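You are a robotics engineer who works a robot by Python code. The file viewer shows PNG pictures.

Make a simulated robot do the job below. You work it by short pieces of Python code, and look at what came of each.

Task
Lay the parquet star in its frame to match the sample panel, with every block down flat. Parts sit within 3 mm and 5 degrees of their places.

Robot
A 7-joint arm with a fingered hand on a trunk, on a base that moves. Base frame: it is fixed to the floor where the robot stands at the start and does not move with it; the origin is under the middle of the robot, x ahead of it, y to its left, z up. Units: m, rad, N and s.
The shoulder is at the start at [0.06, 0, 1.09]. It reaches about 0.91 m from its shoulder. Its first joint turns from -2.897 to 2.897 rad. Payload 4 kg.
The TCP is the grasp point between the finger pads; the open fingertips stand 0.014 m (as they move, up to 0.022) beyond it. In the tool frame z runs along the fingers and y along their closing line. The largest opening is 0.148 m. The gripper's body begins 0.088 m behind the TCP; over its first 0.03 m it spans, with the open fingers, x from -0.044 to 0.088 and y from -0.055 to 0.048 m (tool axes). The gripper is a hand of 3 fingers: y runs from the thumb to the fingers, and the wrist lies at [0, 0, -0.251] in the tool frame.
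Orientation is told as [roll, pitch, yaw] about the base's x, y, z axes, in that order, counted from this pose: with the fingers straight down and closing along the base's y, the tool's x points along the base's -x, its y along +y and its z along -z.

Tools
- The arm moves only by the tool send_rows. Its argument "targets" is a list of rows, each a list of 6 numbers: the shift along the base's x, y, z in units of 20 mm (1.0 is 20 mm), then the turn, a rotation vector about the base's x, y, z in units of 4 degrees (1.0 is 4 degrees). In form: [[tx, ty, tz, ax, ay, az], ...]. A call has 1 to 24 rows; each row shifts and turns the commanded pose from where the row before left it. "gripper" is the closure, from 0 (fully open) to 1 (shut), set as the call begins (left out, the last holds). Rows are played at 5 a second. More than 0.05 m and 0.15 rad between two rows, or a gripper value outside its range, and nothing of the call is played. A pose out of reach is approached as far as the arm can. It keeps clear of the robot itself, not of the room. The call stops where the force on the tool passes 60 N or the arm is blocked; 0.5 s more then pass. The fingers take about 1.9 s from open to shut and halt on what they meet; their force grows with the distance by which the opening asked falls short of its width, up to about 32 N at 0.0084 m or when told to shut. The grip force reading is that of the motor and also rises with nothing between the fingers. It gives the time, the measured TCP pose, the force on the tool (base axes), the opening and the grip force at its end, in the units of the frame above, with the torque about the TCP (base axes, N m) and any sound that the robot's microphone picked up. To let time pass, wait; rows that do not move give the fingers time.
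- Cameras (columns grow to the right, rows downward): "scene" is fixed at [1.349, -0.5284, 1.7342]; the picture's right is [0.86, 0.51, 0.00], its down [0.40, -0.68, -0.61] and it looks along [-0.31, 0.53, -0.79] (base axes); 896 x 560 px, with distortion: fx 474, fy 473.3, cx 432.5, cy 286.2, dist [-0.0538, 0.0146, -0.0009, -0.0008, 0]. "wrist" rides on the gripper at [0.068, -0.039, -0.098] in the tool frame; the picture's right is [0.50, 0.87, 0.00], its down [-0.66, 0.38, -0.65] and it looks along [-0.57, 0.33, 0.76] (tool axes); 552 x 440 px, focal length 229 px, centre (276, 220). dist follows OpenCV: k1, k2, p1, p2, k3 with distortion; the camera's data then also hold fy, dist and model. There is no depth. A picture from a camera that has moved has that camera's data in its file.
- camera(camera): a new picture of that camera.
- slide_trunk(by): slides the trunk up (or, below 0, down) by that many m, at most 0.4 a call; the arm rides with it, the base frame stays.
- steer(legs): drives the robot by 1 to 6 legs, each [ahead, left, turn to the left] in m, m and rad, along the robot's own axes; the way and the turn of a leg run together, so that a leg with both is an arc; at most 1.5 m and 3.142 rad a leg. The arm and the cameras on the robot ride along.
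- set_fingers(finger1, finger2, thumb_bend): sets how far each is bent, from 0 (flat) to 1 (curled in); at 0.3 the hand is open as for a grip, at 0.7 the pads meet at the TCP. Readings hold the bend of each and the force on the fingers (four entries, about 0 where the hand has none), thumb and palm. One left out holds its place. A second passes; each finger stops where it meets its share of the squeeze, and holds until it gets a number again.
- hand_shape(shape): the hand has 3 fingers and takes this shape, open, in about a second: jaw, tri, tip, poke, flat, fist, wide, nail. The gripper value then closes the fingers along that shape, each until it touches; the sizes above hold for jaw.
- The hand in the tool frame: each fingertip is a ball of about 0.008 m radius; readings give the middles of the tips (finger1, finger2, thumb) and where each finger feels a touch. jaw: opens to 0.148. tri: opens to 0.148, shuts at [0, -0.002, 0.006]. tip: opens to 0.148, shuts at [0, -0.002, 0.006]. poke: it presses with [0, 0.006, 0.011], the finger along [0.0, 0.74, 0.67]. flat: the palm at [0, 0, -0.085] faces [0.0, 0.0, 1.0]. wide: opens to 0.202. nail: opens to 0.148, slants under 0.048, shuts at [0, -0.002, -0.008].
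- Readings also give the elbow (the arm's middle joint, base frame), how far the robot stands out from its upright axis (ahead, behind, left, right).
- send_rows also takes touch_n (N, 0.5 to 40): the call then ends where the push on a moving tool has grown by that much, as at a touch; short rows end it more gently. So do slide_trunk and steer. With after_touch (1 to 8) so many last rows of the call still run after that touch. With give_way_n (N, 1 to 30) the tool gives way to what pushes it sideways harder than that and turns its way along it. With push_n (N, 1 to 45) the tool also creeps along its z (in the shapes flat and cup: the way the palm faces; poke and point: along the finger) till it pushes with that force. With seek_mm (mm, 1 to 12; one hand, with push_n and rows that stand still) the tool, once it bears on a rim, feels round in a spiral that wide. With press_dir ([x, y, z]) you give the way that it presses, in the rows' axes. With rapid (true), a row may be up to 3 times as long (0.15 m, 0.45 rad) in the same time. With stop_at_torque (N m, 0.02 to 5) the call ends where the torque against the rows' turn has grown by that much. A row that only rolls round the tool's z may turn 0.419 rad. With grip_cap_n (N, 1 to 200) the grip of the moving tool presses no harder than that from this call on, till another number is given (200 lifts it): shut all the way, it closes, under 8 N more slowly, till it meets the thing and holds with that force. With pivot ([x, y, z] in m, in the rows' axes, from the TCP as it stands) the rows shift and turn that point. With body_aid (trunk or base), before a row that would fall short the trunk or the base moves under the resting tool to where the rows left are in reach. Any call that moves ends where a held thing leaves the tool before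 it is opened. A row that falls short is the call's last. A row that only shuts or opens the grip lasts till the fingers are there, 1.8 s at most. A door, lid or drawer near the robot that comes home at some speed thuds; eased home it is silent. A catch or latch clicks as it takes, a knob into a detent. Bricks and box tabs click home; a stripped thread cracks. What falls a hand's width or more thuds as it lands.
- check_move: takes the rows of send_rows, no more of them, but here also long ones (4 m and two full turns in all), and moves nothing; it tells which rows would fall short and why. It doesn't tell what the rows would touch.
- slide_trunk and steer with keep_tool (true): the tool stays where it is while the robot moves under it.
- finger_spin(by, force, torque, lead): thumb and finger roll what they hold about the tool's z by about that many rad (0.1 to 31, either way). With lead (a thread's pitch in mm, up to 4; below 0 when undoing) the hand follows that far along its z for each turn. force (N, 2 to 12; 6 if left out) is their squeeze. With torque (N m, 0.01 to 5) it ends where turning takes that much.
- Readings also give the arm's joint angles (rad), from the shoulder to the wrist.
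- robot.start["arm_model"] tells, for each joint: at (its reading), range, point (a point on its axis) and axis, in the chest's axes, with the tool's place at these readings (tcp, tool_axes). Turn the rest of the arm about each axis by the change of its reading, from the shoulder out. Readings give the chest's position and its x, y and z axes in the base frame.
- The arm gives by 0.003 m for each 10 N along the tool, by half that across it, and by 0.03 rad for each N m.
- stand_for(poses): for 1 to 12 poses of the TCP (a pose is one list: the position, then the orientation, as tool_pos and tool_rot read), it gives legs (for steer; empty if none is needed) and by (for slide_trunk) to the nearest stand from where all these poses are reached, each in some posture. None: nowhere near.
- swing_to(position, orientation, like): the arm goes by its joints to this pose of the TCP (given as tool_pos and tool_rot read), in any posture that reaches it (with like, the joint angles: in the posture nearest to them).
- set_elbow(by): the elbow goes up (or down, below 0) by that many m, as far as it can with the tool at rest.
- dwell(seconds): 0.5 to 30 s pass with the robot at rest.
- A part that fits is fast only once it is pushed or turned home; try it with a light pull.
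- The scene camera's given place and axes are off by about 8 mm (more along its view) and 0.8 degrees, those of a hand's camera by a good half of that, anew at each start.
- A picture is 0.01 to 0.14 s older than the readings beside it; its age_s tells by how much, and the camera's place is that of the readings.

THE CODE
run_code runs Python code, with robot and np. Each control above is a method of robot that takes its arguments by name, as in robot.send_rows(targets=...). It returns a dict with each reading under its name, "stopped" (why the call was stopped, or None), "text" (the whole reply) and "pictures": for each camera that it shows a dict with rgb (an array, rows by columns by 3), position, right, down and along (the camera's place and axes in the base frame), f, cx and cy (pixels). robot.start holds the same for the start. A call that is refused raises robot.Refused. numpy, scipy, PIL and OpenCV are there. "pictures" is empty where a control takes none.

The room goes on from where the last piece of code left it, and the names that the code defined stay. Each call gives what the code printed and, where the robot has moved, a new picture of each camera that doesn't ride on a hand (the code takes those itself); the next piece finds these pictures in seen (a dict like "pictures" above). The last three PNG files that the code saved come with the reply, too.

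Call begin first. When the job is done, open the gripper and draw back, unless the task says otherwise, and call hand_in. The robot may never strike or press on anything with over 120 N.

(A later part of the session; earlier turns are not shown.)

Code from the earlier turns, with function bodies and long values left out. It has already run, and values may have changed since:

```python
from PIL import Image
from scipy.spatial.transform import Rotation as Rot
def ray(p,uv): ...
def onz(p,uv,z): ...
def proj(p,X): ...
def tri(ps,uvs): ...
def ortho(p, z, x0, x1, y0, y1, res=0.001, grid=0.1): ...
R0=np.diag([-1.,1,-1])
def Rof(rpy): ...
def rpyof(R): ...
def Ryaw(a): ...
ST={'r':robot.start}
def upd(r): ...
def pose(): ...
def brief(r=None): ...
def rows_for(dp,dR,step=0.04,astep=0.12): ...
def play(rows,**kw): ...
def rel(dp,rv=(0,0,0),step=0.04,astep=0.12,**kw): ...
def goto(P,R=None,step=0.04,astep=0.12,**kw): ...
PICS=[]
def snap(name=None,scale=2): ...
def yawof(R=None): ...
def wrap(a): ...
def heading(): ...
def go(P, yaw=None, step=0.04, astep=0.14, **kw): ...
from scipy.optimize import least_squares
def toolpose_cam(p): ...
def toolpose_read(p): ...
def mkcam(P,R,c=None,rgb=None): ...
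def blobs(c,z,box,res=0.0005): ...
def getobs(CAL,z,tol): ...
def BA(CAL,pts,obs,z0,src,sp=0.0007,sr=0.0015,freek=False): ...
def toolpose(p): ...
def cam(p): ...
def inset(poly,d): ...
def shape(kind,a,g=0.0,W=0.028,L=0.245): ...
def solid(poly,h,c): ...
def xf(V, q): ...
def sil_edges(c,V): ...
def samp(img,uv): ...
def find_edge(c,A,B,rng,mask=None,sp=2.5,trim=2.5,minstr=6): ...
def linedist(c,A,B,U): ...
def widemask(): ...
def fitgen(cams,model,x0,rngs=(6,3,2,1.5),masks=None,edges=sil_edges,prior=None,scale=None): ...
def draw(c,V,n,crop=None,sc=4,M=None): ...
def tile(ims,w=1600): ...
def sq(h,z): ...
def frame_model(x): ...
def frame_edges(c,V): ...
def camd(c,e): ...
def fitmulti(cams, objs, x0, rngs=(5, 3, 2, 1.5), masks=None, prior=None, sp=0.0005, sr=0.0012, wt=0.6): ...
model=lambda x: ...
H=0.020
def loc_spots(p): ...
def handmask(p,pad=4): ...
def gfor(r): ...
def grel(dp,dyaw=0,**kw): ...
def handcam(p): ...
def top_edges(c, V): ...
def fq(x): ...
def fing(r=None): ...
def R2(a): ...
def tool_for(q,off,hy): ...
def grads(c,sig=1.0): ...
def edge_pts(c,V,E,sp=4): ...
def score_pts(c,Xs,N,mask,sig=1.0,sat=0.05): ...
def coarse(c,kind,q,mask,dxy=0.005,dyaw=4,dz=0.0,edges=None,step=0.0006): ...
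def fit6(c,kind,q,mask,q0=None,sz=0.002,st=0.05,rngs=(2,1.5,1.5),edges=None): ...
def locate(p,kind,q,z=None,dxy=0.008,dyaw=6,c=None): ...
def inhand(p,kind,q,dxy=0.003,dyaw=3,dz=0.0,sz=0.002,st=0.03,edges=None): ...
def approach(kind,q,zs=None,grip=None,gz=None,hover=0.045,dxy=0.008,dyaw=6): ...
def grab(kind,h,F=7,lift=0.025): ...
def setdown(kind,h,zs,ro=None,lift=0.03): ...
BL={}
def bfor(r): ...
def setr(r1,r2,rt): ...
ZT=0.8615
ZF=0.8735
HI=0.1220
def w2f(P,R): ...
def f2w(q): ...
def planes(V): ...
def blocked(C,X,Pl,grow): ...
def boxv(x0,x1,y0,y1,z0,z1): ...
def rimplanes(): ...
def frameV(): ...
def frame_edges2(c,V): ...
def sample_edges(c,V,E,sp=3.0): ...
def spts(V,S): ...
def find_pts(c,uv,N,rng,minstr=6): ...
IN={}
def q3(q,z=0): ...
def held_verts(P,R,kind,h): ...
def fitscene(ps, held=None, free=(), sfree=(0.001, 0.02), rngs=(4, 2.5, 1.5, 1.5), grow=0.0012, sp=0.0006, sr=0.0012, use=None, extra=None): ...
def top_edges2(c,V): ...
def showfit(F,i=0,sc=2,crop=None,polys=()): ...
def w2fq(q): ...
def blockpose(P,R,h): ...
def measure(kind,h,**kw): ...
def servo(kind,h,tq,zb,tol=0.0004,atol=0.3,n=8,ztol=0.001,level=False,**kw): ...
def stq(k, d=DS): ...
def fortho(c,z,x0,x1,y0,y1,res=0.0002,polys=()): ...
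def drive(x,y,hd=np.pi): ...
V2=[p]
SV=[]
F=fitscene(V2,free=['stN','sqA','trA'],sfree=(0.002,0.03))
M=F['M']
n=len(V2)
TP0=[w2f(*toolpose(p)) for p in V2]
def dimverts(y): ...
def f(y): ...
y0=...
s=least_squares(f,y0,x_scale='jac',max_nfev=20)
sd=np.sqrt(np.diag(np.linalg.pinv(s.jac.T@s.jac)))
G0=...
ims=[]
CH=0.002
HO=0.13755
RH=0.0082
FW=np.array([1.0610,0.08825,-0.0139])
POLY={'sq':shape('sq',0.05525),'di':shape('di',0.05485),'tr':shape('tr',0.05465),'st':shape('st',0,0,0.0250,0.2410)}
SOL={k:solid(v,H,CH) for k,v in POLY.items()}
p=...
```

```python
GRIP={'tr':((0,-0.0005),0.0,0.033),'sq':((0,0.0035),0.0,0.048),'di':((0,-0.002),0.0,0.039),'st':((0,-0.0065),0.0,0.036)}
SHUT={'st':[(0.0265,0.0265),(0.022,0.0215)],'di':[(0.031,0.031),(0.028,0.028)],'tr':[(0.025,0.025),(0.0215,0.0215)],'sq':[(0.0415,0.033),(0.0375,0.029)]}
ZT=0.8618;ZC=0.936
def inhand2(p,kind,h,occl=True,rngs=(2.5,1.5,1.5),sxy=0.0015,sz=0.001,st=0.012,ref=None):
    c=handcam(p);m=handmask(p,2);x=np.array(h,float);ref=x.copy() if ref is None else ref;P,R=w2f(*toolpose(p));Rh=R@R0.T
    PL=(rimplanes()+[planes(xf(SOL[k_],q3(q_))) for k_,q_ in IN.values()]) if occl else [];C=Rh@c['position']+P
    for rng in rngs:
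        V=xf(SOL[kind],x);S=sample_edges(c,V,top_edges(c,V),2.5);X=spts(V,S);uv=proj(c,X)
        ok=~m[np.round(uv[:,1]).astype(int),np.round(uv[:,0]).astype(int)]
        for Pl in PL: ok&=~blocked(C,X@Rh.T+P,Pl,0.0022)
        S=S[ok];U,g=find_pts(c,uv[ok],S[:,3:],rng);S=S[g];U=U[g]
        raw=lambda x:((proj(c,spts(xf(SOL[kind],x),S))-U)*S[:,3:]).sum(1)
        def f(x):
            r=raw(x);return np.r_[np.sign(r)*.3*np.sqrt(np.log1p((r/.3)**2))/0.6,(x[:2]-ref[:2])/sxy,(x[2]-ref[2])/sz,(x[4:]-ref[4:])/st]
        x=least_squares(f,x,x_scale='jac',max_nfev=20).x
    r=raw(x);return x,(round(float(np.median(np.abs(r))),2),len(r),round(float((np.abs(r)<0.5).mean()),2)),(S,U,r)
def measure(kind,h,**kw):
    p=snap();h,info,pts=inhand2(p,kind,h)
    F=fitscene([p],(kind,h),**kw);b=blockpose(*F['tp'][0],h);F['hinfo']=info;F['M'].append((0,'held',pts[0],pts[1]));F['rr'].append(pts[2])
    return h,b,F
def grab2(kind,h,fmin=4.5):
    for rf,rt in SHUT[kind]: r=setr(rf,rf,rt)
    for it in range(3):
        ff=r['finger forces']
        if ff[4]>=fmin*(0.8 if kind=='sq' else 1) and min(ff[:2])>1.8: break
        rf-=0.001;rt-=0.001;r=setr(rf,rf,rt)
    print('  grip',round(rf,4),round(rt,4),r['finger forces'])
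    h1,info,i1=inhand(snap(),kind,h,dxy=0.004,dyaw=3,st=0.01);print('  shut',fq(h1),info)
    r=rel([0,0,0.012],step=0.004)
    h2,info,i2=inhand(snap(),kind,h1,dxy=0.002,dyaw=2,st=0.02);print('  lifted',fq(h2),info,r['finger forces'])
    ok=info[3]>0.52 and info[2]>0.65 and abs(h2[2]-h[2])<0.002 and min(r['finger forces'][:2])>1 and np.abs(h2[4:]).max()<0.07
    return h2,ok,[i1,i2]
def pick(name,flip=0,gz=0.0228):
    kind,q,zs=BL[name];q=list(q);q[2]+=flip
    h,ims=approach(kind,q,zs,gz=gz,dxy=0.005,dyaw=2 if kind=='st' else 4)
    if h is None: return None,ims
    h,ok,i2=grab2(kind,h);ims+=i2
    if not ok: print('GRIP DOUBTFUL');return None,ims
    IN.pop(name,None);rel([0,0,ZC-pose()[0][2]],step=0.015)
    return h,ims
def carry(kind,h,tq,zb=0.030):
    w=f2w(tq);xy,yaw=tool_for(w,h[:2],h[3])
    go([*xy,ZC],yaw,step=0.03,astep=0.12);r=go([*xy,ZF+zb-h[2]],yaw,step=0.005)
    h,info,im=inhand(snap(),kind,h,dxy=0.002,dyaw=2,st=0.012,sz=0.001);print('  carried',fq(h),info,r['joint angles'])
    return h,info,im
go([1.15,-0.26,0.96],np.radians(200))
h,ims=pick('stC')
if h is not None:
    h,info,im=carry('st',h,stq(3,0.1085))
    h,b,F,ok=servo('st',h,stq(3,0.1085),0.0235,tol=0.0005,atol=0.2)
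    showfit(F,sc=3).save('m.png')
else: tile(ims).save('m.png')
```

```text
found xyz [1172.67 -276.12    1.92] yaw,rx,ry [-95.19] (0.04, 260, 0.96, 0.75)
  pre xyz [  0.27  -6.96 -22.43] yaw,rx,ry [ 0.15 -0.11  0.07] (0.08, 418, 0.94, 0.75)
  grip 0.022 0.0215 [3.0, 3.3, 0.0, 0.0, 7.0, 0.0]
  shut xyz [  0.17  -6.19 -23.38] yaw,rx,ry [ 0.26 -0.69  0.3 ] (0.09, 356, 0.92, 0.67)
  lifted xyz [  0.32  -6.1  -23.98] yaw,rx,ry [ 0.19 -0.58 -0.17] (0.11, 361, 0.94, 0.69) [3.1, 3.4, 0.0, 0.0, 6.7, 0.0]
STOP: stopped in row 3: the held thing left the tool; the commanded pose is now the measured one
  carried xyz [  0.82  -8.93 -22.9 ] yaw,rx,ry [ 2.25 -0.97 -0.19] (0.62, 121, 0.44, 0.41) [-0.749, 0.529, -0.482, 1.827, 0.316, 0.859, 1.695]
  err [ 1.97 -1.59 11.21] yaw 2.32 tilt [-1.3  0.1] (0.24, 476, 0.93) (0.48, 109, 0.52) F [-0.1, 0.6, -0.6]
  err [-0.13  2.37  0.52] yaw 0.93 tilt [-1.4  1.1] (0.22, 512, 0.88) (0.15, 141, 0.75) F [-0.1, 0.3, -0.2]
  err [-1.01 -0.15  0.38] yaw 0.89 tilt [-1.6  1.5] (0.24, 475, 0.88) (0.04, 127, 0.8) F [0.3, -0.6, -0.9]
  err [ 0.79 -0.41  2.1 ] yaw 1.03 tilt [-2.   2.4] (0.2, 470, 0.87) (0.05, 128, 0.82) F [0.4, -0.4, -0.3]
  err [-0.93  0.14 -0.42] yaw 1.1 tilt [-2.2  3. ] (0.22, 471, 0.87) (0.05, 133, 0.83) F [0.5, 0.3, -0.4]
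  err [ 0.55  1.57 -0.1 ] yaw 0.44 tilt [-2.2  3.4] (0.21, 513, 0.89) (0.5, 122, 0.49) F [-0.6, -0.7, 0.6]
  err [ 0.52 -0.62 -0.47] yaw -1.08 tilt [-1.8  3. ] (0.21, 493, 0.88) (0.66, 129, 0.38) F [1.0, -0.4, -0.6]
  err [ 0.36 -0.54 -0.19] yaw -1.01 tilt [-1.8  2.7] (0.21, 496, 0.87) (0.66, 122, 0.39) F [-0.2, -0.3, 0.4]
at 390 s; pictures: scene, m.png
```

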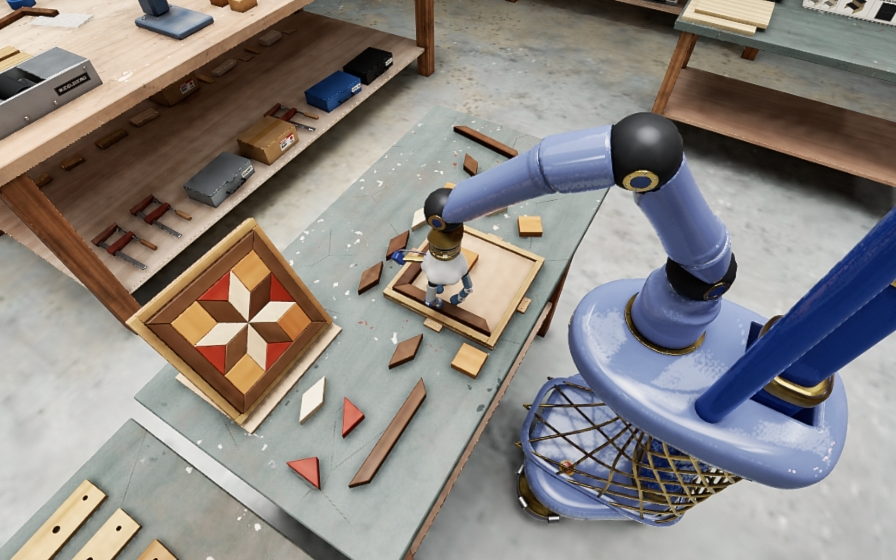

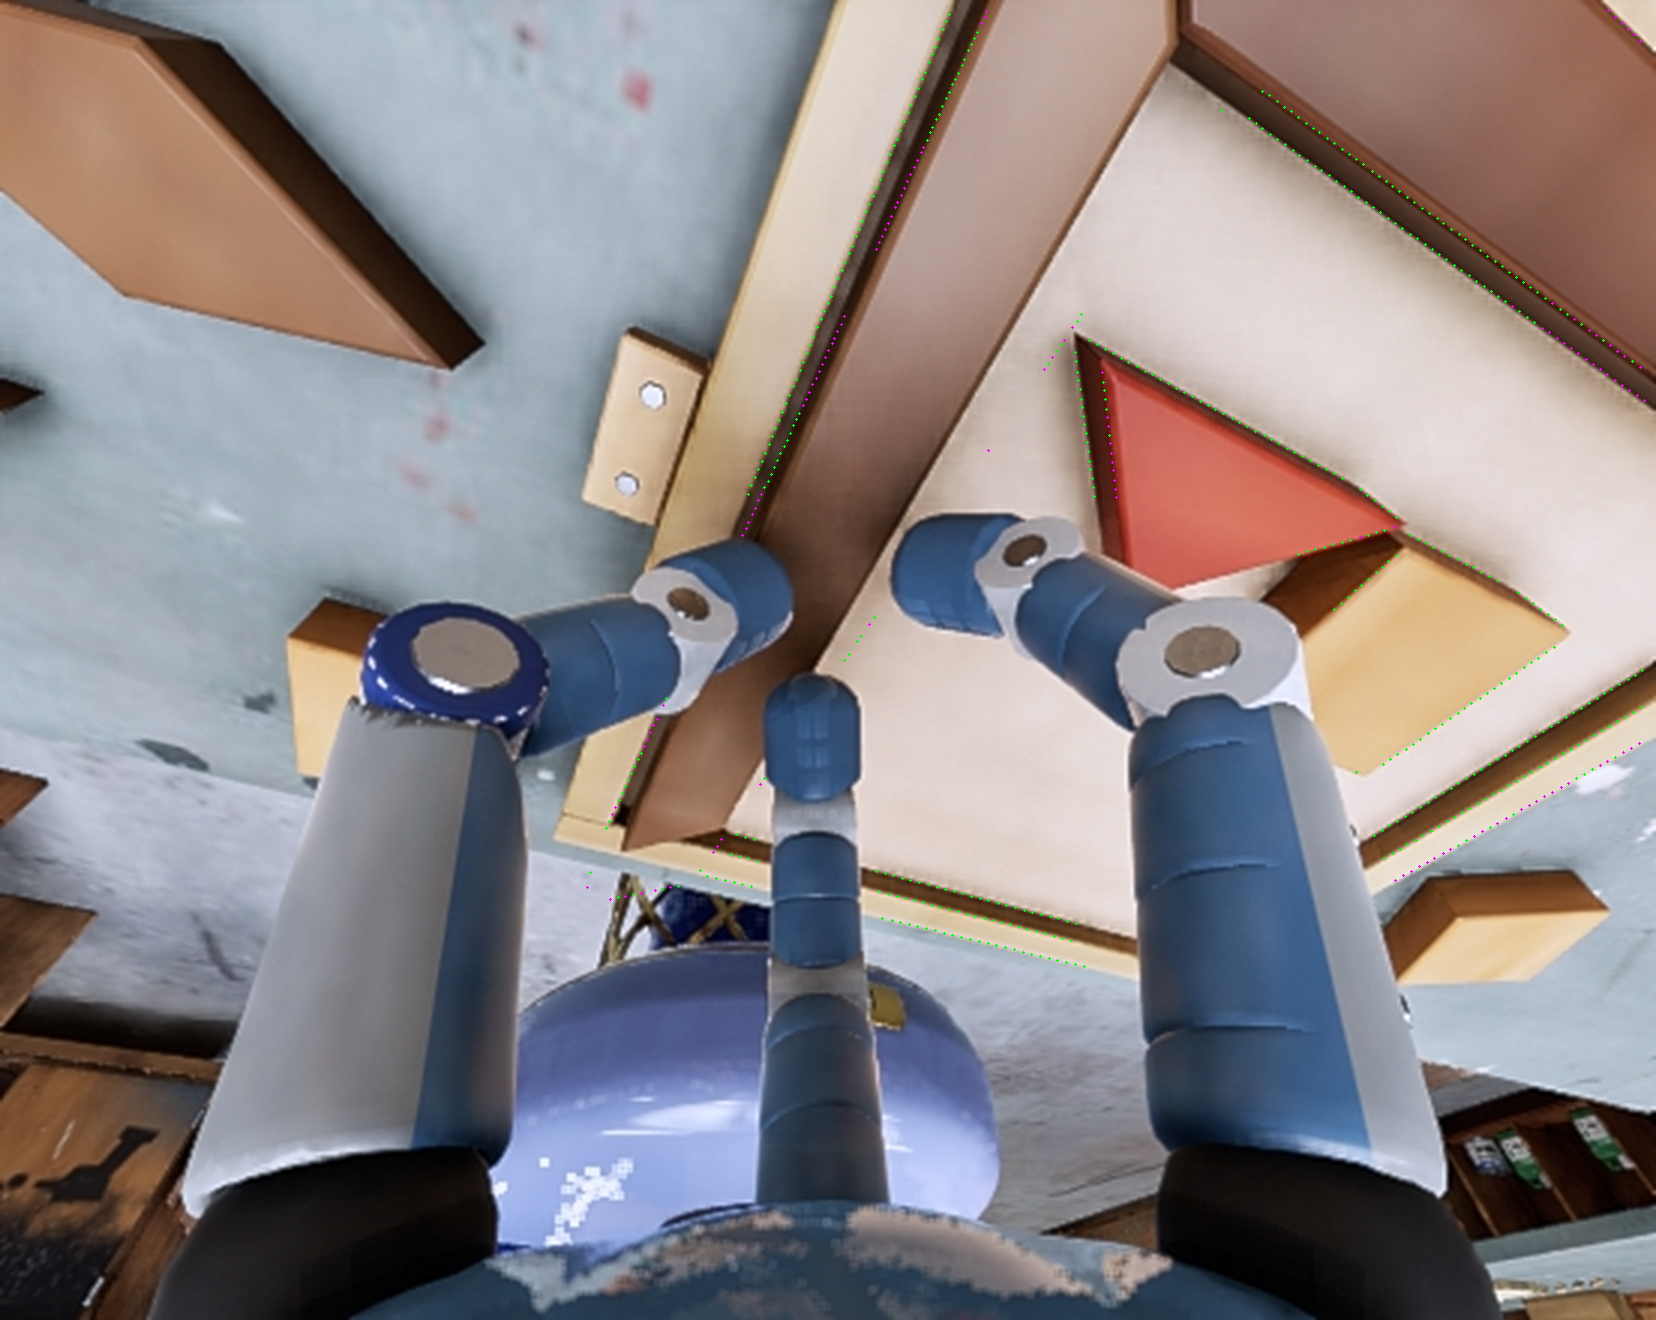

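```python
class Halt(Exception): pass
def play(rows,**kw):
    for i in range(0,len(rows),24):
        r=upd(robot.send_rows(targets=rows[i:i+24],**kw))
        if r.get('sound'): print('SOUND',r['sound'])
        if r['stopped']:
            if 'as much as was asked' in r['stopped']: print('  touch',r['tool_pos'],r['force']);break
            raise Halt(r['stopped'])
    return r
print(ST['r'].keys())
rel([0,0,0.02]);upd(robot.hand_shape(shape='wide'))
IN['stC']=['st',stq(3,0.1075)]
def survey(views,free,sfree=(0.002,0.03),grow=0.0012,**kw):
    ps=[]
    for P,yw in views: go(P,np.radians(yw));ps.append(snap())
    F=fitscene(ps,free=free,sfree=sfree,grow=grow,**kw);print(F['info'])
    for k,v in F['q'].items(): IN[k][1]=v;print('  ',k,np.round(v*[1e3,1e3,57.296],2),'+-',np.round(F['sdq'][k]*[1e3,1e3,57.3],2))
    F['ps']=ps;return F
F=survey([([1.06,0.03,0.98],0),([1.0,0.0,0.93],60),([1.13,0.0,0.93],120),([1.06,0.05,0.99],170)],['stC','stN','sqA','trA'],rngs=(6,4,2.5,1.5,1.5))
tile([showfit(F,i,sc=2,crop=(50,0,500,330)) for i in range(4)],1800).save('m.png')
```

```text
dict_keys(['stopped', 'text', 'clock', 'tool_pos', 'tool_rot', 'force', 'moment', 'gripper_width', 'grip_force', 'shape', 'bend', 'finger forces', 'fingertips', 'joint angles', 'elbow', "joints allow a turn about the tool's z of", 'trunk travel left (down, up)', 'robot x, y, heading', 'stands out', 'chest position', 'chest axes', 'pictures'])
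(0.14, 3708, 0.95)
   stC [   0.28 -105.65    0.54] +- [0.15 0.05 0.04]
   stN [-109.18    0.78  -89.95] +- [0.06 0.26 0.05]
   sqA [ -27.55   33.75 -179.15] +- [0.1  0.09 0.21]
   trA [-42.6  -37.63 -89.76] +- [0.08 0.11 0.15]
at 399 s; pictures: scene, m.png
```

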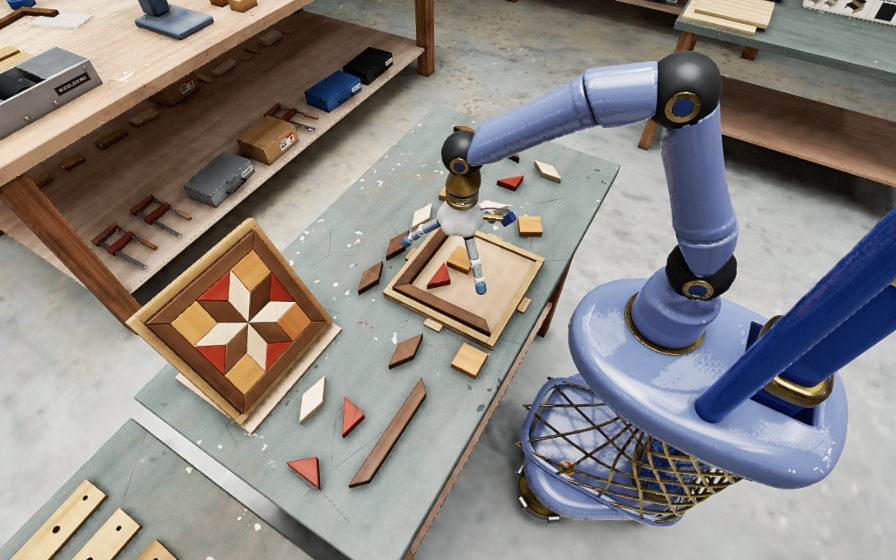

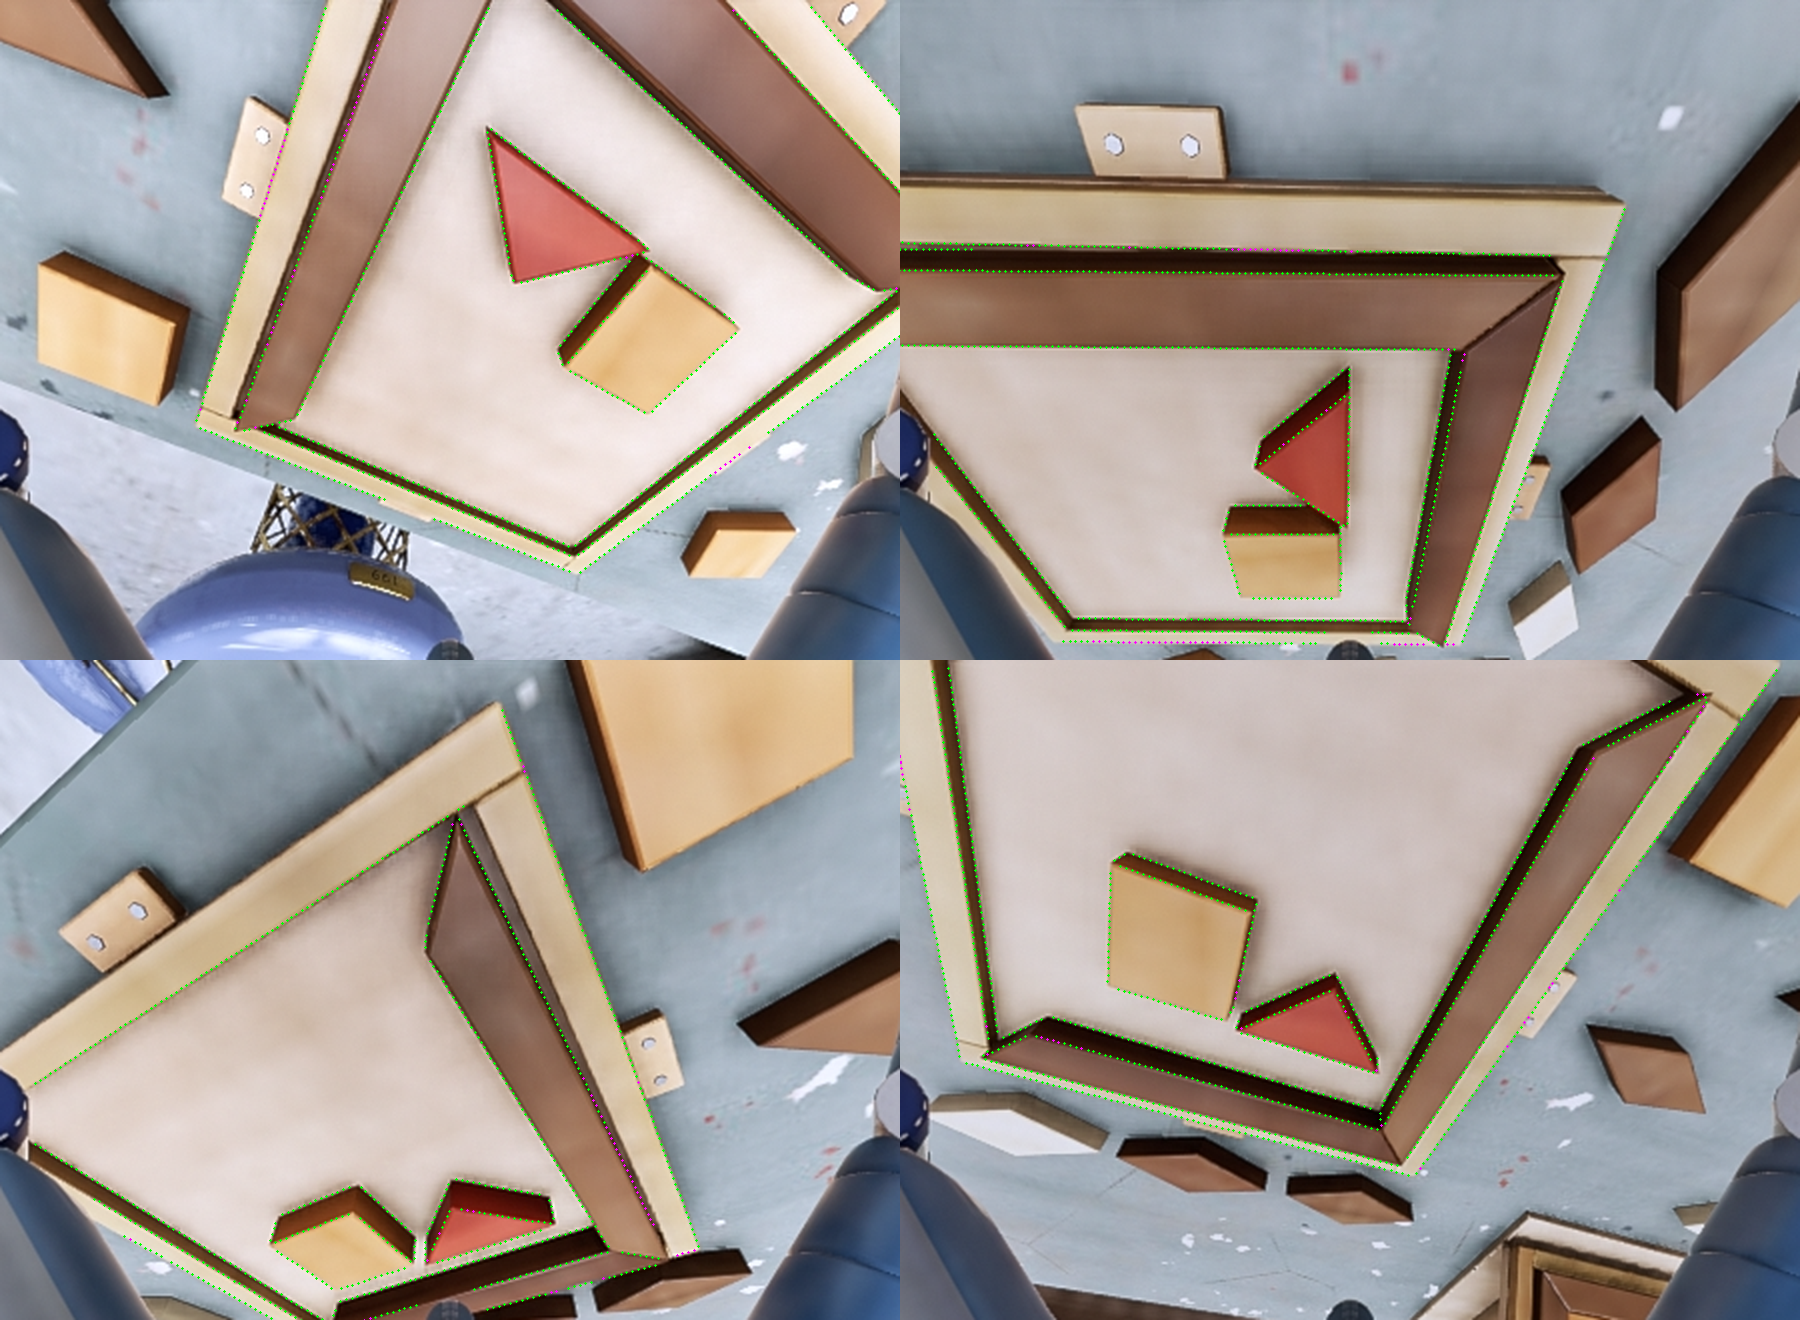

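```python
def fgo(xy,z,yaw,**kw):
    w=f2w([xy[0],xy[1],yaw]);return go([w[0],w[1],ZF+z],w[2],**kw)
def frel(d,dz=0,**kw): return rel([*(R2(FW[2])@np.asarray(d,float)),dz],**kw)
def push_strip(k,along=0.0,start=0.004,F_=2.5):
    a=k*np.pi/2;n=np.array([np.cos(a),np.sin(a)]);t=np.array([-n[1],n[0]]);name=[m for m,(kd,q) in IN.items() if kd=='st' and np.array(q[:2])@n>0.09][0]
    d=np.array(IN[name][1][:2])@n;xy=n*(d-0.0125-0.008-start+0.018)+t*along
    if ST['r']['shape']!='tri': upd(robot.hand_shape(shape='tri'))
    fgo(xy,0.062,a+np.pi/2);setr(0.036,0.036,0.072);fgo(xy,0.042,a+np.pi/2)
    r=rel([0,0,ZF+0.018-pose()[0][2]],step=0.005,touch_n=2.5)
    if r['stopped']: raise Halt('touch on the way down')
    r=frel(n*(start+0.1095-d+0.003),step=0.001,touch_n=F_);fing();print(r['force'],r['stopped'] is not None)
    frel(-n*0.003);rel([0,0,0.045],step=0.015);return name
push_strip(3,along=0.012)
IN['stC'][1]=stq(3,0.1093);upd(robot.hand_shape(shape='wide'))
F=survey([([1.06,0.04,0.98],0),([1.06,0.05,0.97],150)],['stC','stN'])
```

```text
w 0.0878 gf 0.7 ff [1.4, 1.0, 0.0, 0.0, 0.1, 0.1] tips [[0.0333, 0.0194, 0.0059], [-0.0325, 0.019, 0.0064], [0.0003, -0.0786, 0.0048]] touch [[0.0333, 0.0123, 0.0062], [-0.032, 0.0119, 0.006], None]
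[0.6, 3.0, 0.1] False
Traceback (most recent call last):
  File "code46", line 14, in <module>
    push_strip(3,along=0.012)
    ~~~~~~~~~~^^^^^^^^^^^^^^^
  File "code46", line 13, in push_strip
    frel(-n*0.003);rel([0,0,0.045],step=0.015);return name
                   ~~~^^^^^^^^^^^^^^^^^^^^^^^^
  File "code5", line 25, in rel
    return play(rows_for(np.asarray(dp,float),rv,step,astep),**kw)
  File "code45", line 9, in play
    raise Halt(r['stopped'])
Halt: stopped in row 3: the held thing left the tool; the commanded pose is now the measured one
at 412 s; pictures: scene
```

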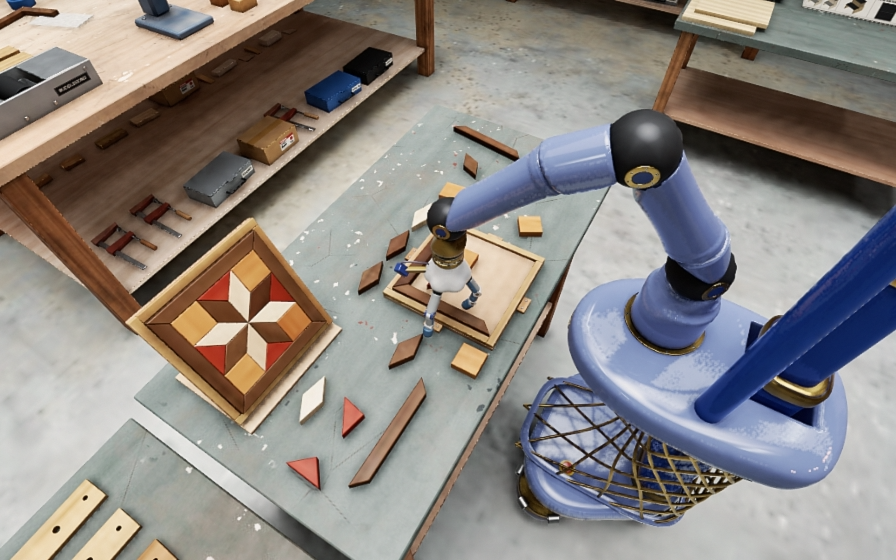

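```python
def safe_up(z=ZC):
    for i in range(3):
        try: rel([0,0,z-pose()[0][2]],step=0.015);return
        except Halt as e:
            if 'left the tool' not in str(e): raise
            print('  (',e,')')
safe_up()
IN['stC'][1]=stq(3,0.1093);upd(robot.hand_shape(shape='wide'))
F=survey([([1.06,0.04,0.98],0),([1.06,0.05,0.97],150)],['stC','stN','trA'])
tile([showfit(F,i,sc=2,crop=(50,0,500,330)) for i in range(2)],1800).save('m.png')
```

```text
(0.12, 2008, 0.98)
   stC [ 1.5000e-01 -1.0914e+02  5.0000e-02] +- [0.41 0.07 0.06]
   stN [-109.08    0.73  -89.83] +- [0.07 0.37 0.06]
   trA [-42.42 -37.8  -89.64] +- [0.1  0.13 0.18]
at 419 s; pictures: scene, m.png
```

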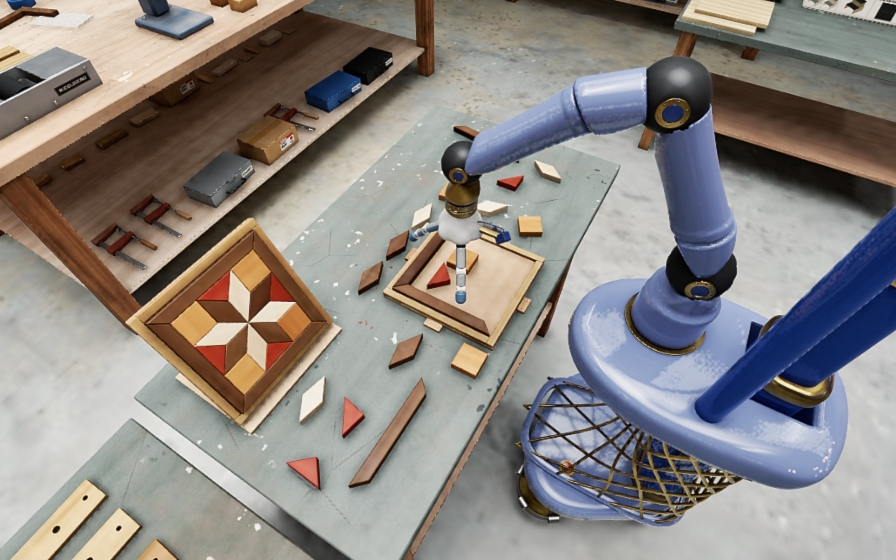

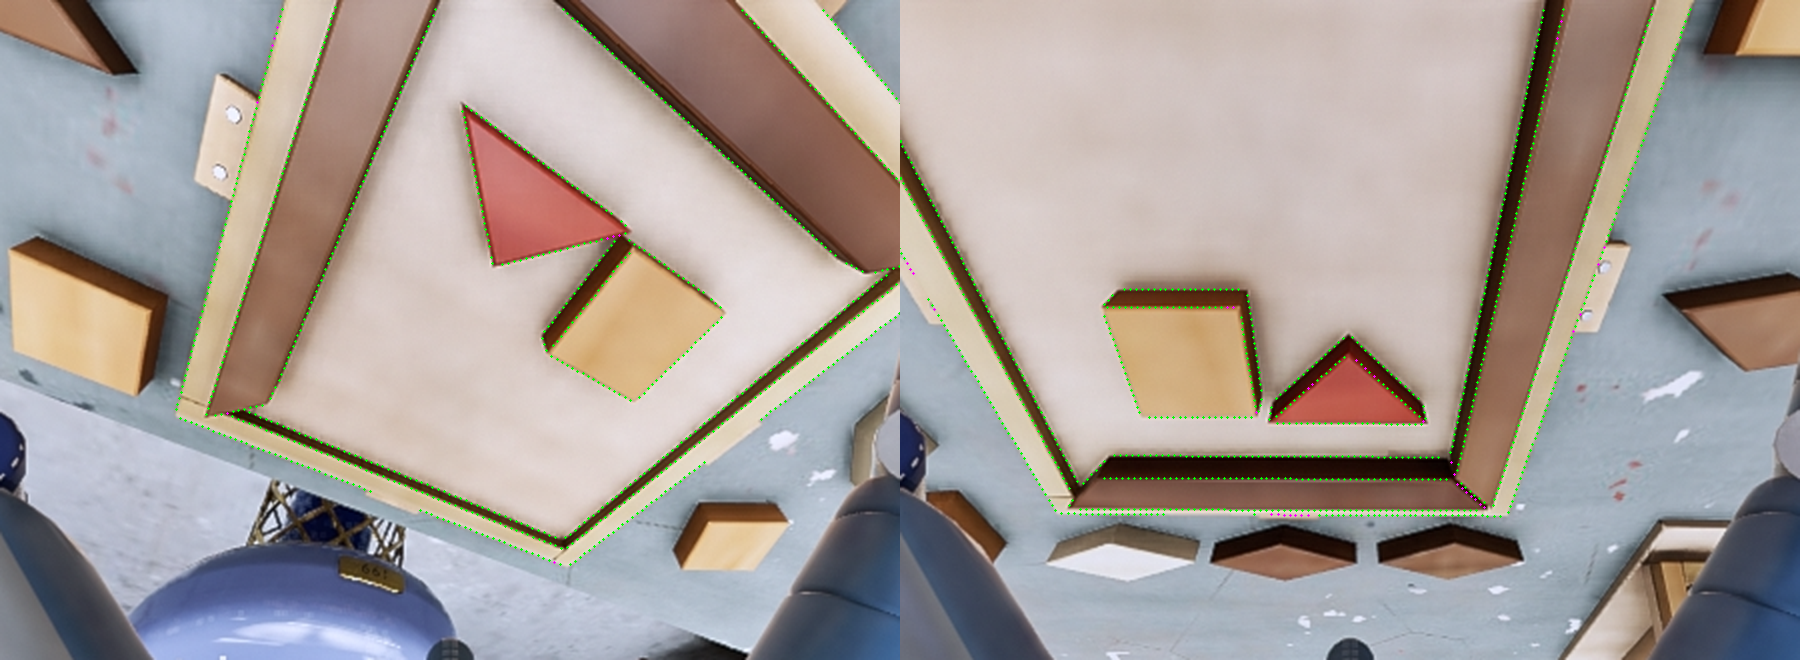

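```python
def pick(name,flip=0,gz=0.0210,test=0):
    kind,q,zs=BL[name];q=list(q);q[2]+=flip
    h,ims=approach(kind,q,zs,gz=gz,dxy=0.005,dyaw=2 if kind=='st' else 4)
    if h is None: tile(ims).save('m.png');raise Halt('approach failed')
    h,ok,i2=grab2(kind,h);ims+=i2
    if test:
        upd(robot.dwell(seconds=test));h2,info,im=inhand(snap(),kind,h,dxy=0.001,dyaw=1,st=0.02);print('  after wait',fq(h2),info);ok=ok and abs(h2[2]-h[2])<0.0005;h=h2
    if not ok or h[2]<-0.0225: tile(ims).save('m.png');G_['h']=h;raise Halt('grip doubtful')
    IN.pop(name,None);G_['h']=h;rel([0,0,ZC-pose()[0][2]],step=0.015)
    return h
G_={}
def carry(kind,h,tq,zb=0.030):
    w=f2w(tq);xy,yaw=tool_for(w,h[:2],h[3])
    go([*xy,ZC],yaw,step=0.03,astep=0.12);r=go([*xy,ZF+zb-h[2]],yaw,step=0.005)
    h,info,im=inhand(snap(),kind,h,dxy=0.002,dyaw=2,st=0.012,sz=0.001);print('  carried',fq(h),info,r['joint angles'],r['finger forces'])
    if info[3]<0.5 or info[2]<0.6: im.save('m.png');raise Halt('held block not found')
    G_['h']=h;return h
go([1.12,-0.28,0.96],np.radians(230))
h=pick('stD',test=5)
h=carry('st',h,stq(0,0.1080))
h,b,F,ok=servo('st',h,stq(0,0.1080),0.0235,tol=0.0005,atol=0.2)
showfit(F,sc=3).save('m.png')
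```

```text
found xyz [1113.75 -303.36    2.28] yaw,rx,ry [-90.73] (0.05, 263, 0.96, 0.75)
  pre xyz [  1.07  -5.66 -21.17] yaw,rx,ry [-0.01 -0.23 -0.01] (0.11, 411, 0.93, 0.74)
  pre xyz [  0.14  -6.12 -20.57] yaw,rx,ry [-0.01 -0.26  0.01] (0.11, 416, 0.93, 0.74)
  grip 0.022 0.0215 [3.5, 3.3, 0.0, 0.0, 7.2, 0.0]
  shut xyz [  0.16  -6.44 -21.02] yaw,rx,ry [ 0.06 -0.37  0.23] (0.13, 361, 0.94, 0.68)
  lifted xyz [  0.13  -6.44 -21.22] yaw,rx,ry [ 0.39 -1.08  0.17] (0.14, 358, 0.95, 0.66) [3.4, 3.4, 0.1, 0.1, 6.9, 0.1]
  after wait xyz [  0.13  -6.45 -21.2 ] yaw,rx,ry [ 0.38 -1.07  0.16] (0.14, 359, 0.95, 0.67)
  carried xyz [  0.26  -6.58 -21.14] yaw,rx,ry [ 0.69 -1.44  0.08] (0.16, 343, 0.87, 0.59) [-0.346, 0.208, -0.157, 2.299, 0.054, 0.641, 0.161] [3.7, 3.3, 0.0, 0.0, 7.0, 0.0]
  err [0.53 0.39 6.1 ] yaw 0.49 tilt [-0.  -1.5] (0.2, 528, 0.88) (0.16, 343, 0.87) F [-0.8, -0.9, -0.7]
  err [-0.3  -0.22  0.69] yaw -0.05 tilt [ 0.  -1.4] (0.24, 528, 0.93) (0.2, 327, 0.85) F [0.8, 0.4, -0.6]
at 444 s; pictures: scene, m.png
```

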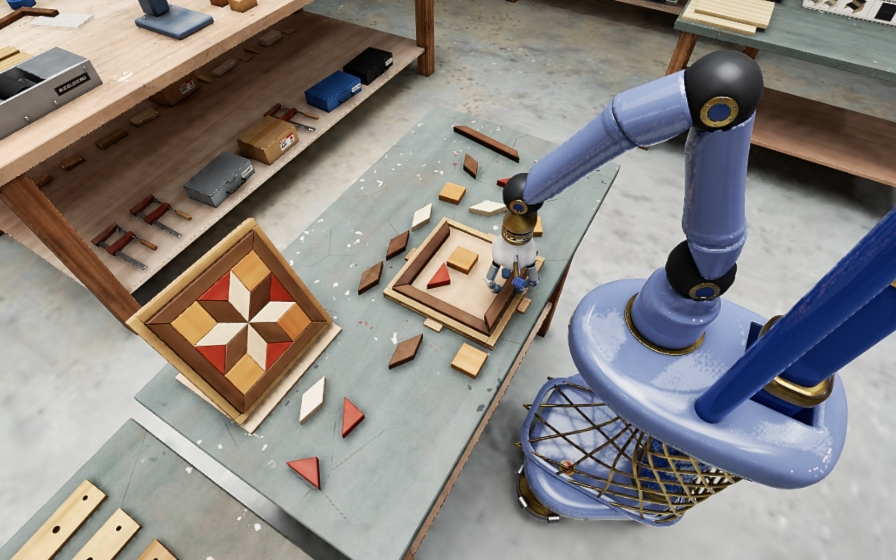

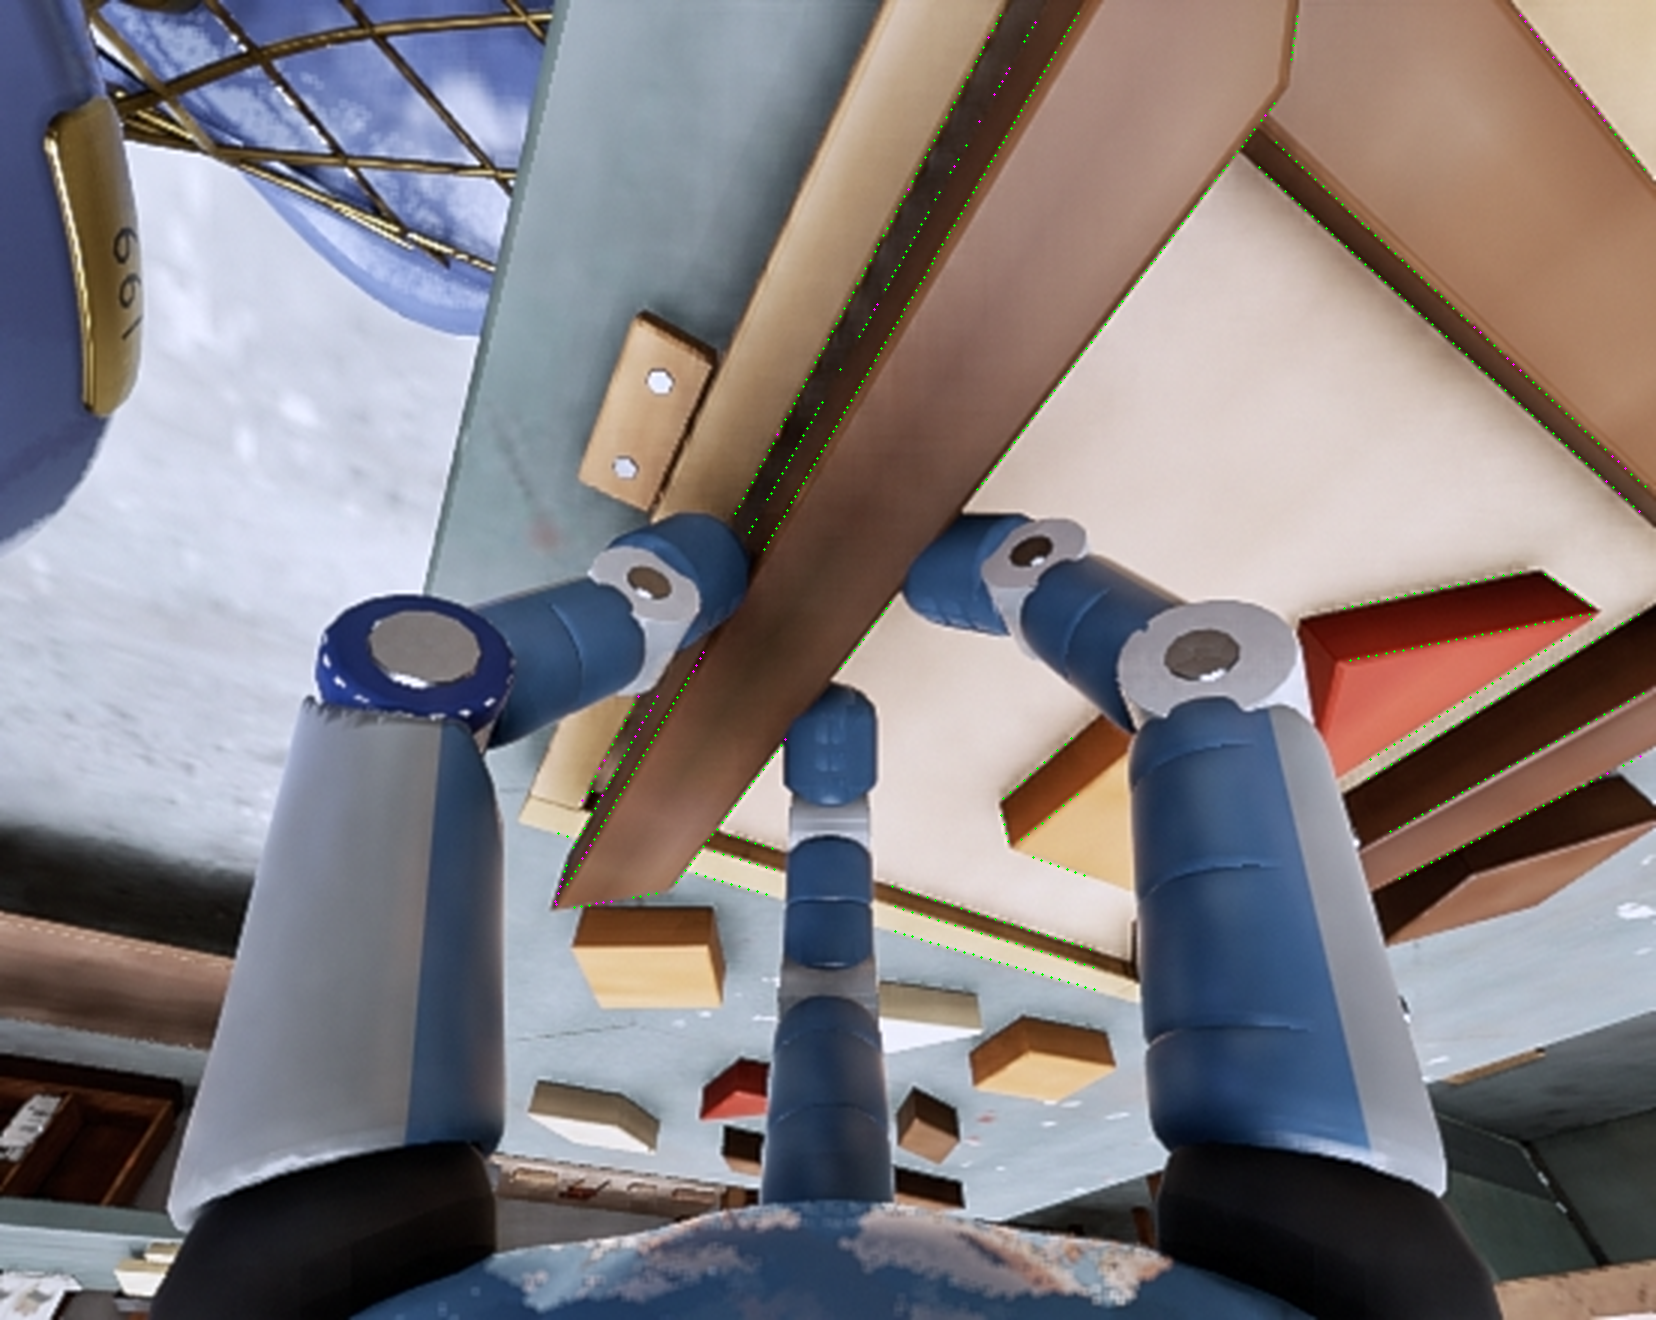

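```python
def servo(kind,h,tq,zb,tol=0.0004,atol=0.3,n=8,ztol=0.001,**kw):
    for it in range(n):
        h,b,F=measure(kind,h,**kw);G_.update(h=h,b=b,F=F);d=np.r_[tq[0]-b[0],tq[1]-b[1],zb-b[2]];dy=wrap(tq[2]-b[3])
        print('  z',round(b[2]*1e3,1),'err',np.round(-d[:2]*1e3,2),'yaw',round(-np.degrees(dy),2),'tilt',np.round(np.degrees(b[4:]),1),F['info'],F['hinfo'],'F',ST['r']['force'])
        if F['hinfo'][2]<0.55 or F['info'][2]<0.6 or np.linalg.norm(d[:2])>0.008: showfit(F,sc=3).save('m.png');raise Halt('poor fit')
        ok=np.linalg.norm(d[:2])<tol and abs(dy)<np.radians(atol) and abs(d[2])<ztol
        if ok or it==n-1: break
        if abs(d[2])<ztol*0.6: d[2]=0
        if abs(dy)<np.radians(atol)*0.5: dy=0
        P=F['tp'][0][0];d[:2]+=(np.eye(2)-R2(dy))@(b[:2]-P[:2])
        g=1.0 if np.linalg.norm(d[:2])>0.0012 else 0.8
        r=rel([*(R2(FW[2])@d[:2]*g),d[2]],[0,0,dy],step=0.003,**({'touch_n':2.5} if d[2]<-0.0008 else {}))
        if r['stopped']:
            h,b,F=measure(kind,h,**kw);G_.update(h=h,b=b,F=F);print('  touched at',fq(b),r.get('touch'),r['finger forces']);return h,b,F,False
    return h,b,F,ok
tq=stq(0,0.1080)
for zb,tol in [(0.016,0.0008),(0.011,0.0004),(0.0055,0.0008)]:
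    h,b,F,ok=servo('st',h,tq,zb,tol=tol,atol=0.25)
    if not ok: break
if ok: h,b,F,ok=servo('st',h,stq(0,0.1088),0.003,tol=0.0006,atol=0.25,n=4)
showfit(F,sc=3).save('m.png')
```

```text
z 24.2 err [-0.31 -0.21] yaw -0.05 tilt [ 0.  -1.3] (0.23, 528, 0.93) (0.19, 329, 0.86) F [0.8, 0.4, -0.6]
  z 15.8 err [-0.03  0.97] yaw -0.1 tilt [-0.  -1.1] (0.25, 526, 0.92) (0.12, 336, 0.88) F [0.7, 0.4, -0.6]
  z 16.2 err [ 0.62 -0.43] yaw 0.11 tilt [ 0.  -1.1] (0.22, 455, 0.91) (0.15, 337, 0.85) F [0.1, 0.3, -0.9]
  z 16.2 err [ 0.64 -0.42] yaw 0.12 tilt [ 0.  -1.1] (0.22, 455, 0.91) (0.15, 337, 0.85) F [0.1, 0.3, -0.9]
  z 11.4 err [-0.59 -0.54] yaw 0.74 tilt [-0.7 -1. ] (0.22, 467, 0.93) (0.15, 347, 0.82) F [1.1, 0.4, -0.8]
  z 11.1 err [-0.43 -0.45] yaw 0.64 tilt [-0.8 -1.1] (0.2, 456, 0.93) (0.13, 347, 0.84) F [1.0, 0.8, -0.7]
  z 10.6 err [-0.41  0.32] yaw 0.04 tilt [-0.4 -1.1] (0.24, 442, 0.94) (0.12, 329, 0.91) F [0.4, 0.9, -0.5]
  z 10.8 err [-0.45  0.29] yaw 0.03 tilt [-0.3 -1.1] (0.25, 511, 0.93) (0.11, 334, 0.91) F [0.1, 1.2, -0.6]
  z 12.5 err [2.73 0.46] yaw 0.05 tilt [-1.  -4.1] (0.16, 415, 0.94) (0.1, 353, 0.87) F [0.1, 0.3, -0.3]
  z 7.9 err [-1.61 -1.2 ] yaw 0.35 tilt [ 0.3 -5.9] (0.23, 516, 0.94) (0.12, 332, 0.88) F [1.5, 0.9, -1.2]
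  z 10.9 err [ 0.24 -0.5 ] yaw -1.1 tilt [ 1.5 -5.8] (0.25, 476, 0.95) (0.17, 285, 0.79) F [0.3, 0.0, -0.1]
at 450 s; pictures: scene, m.png
```

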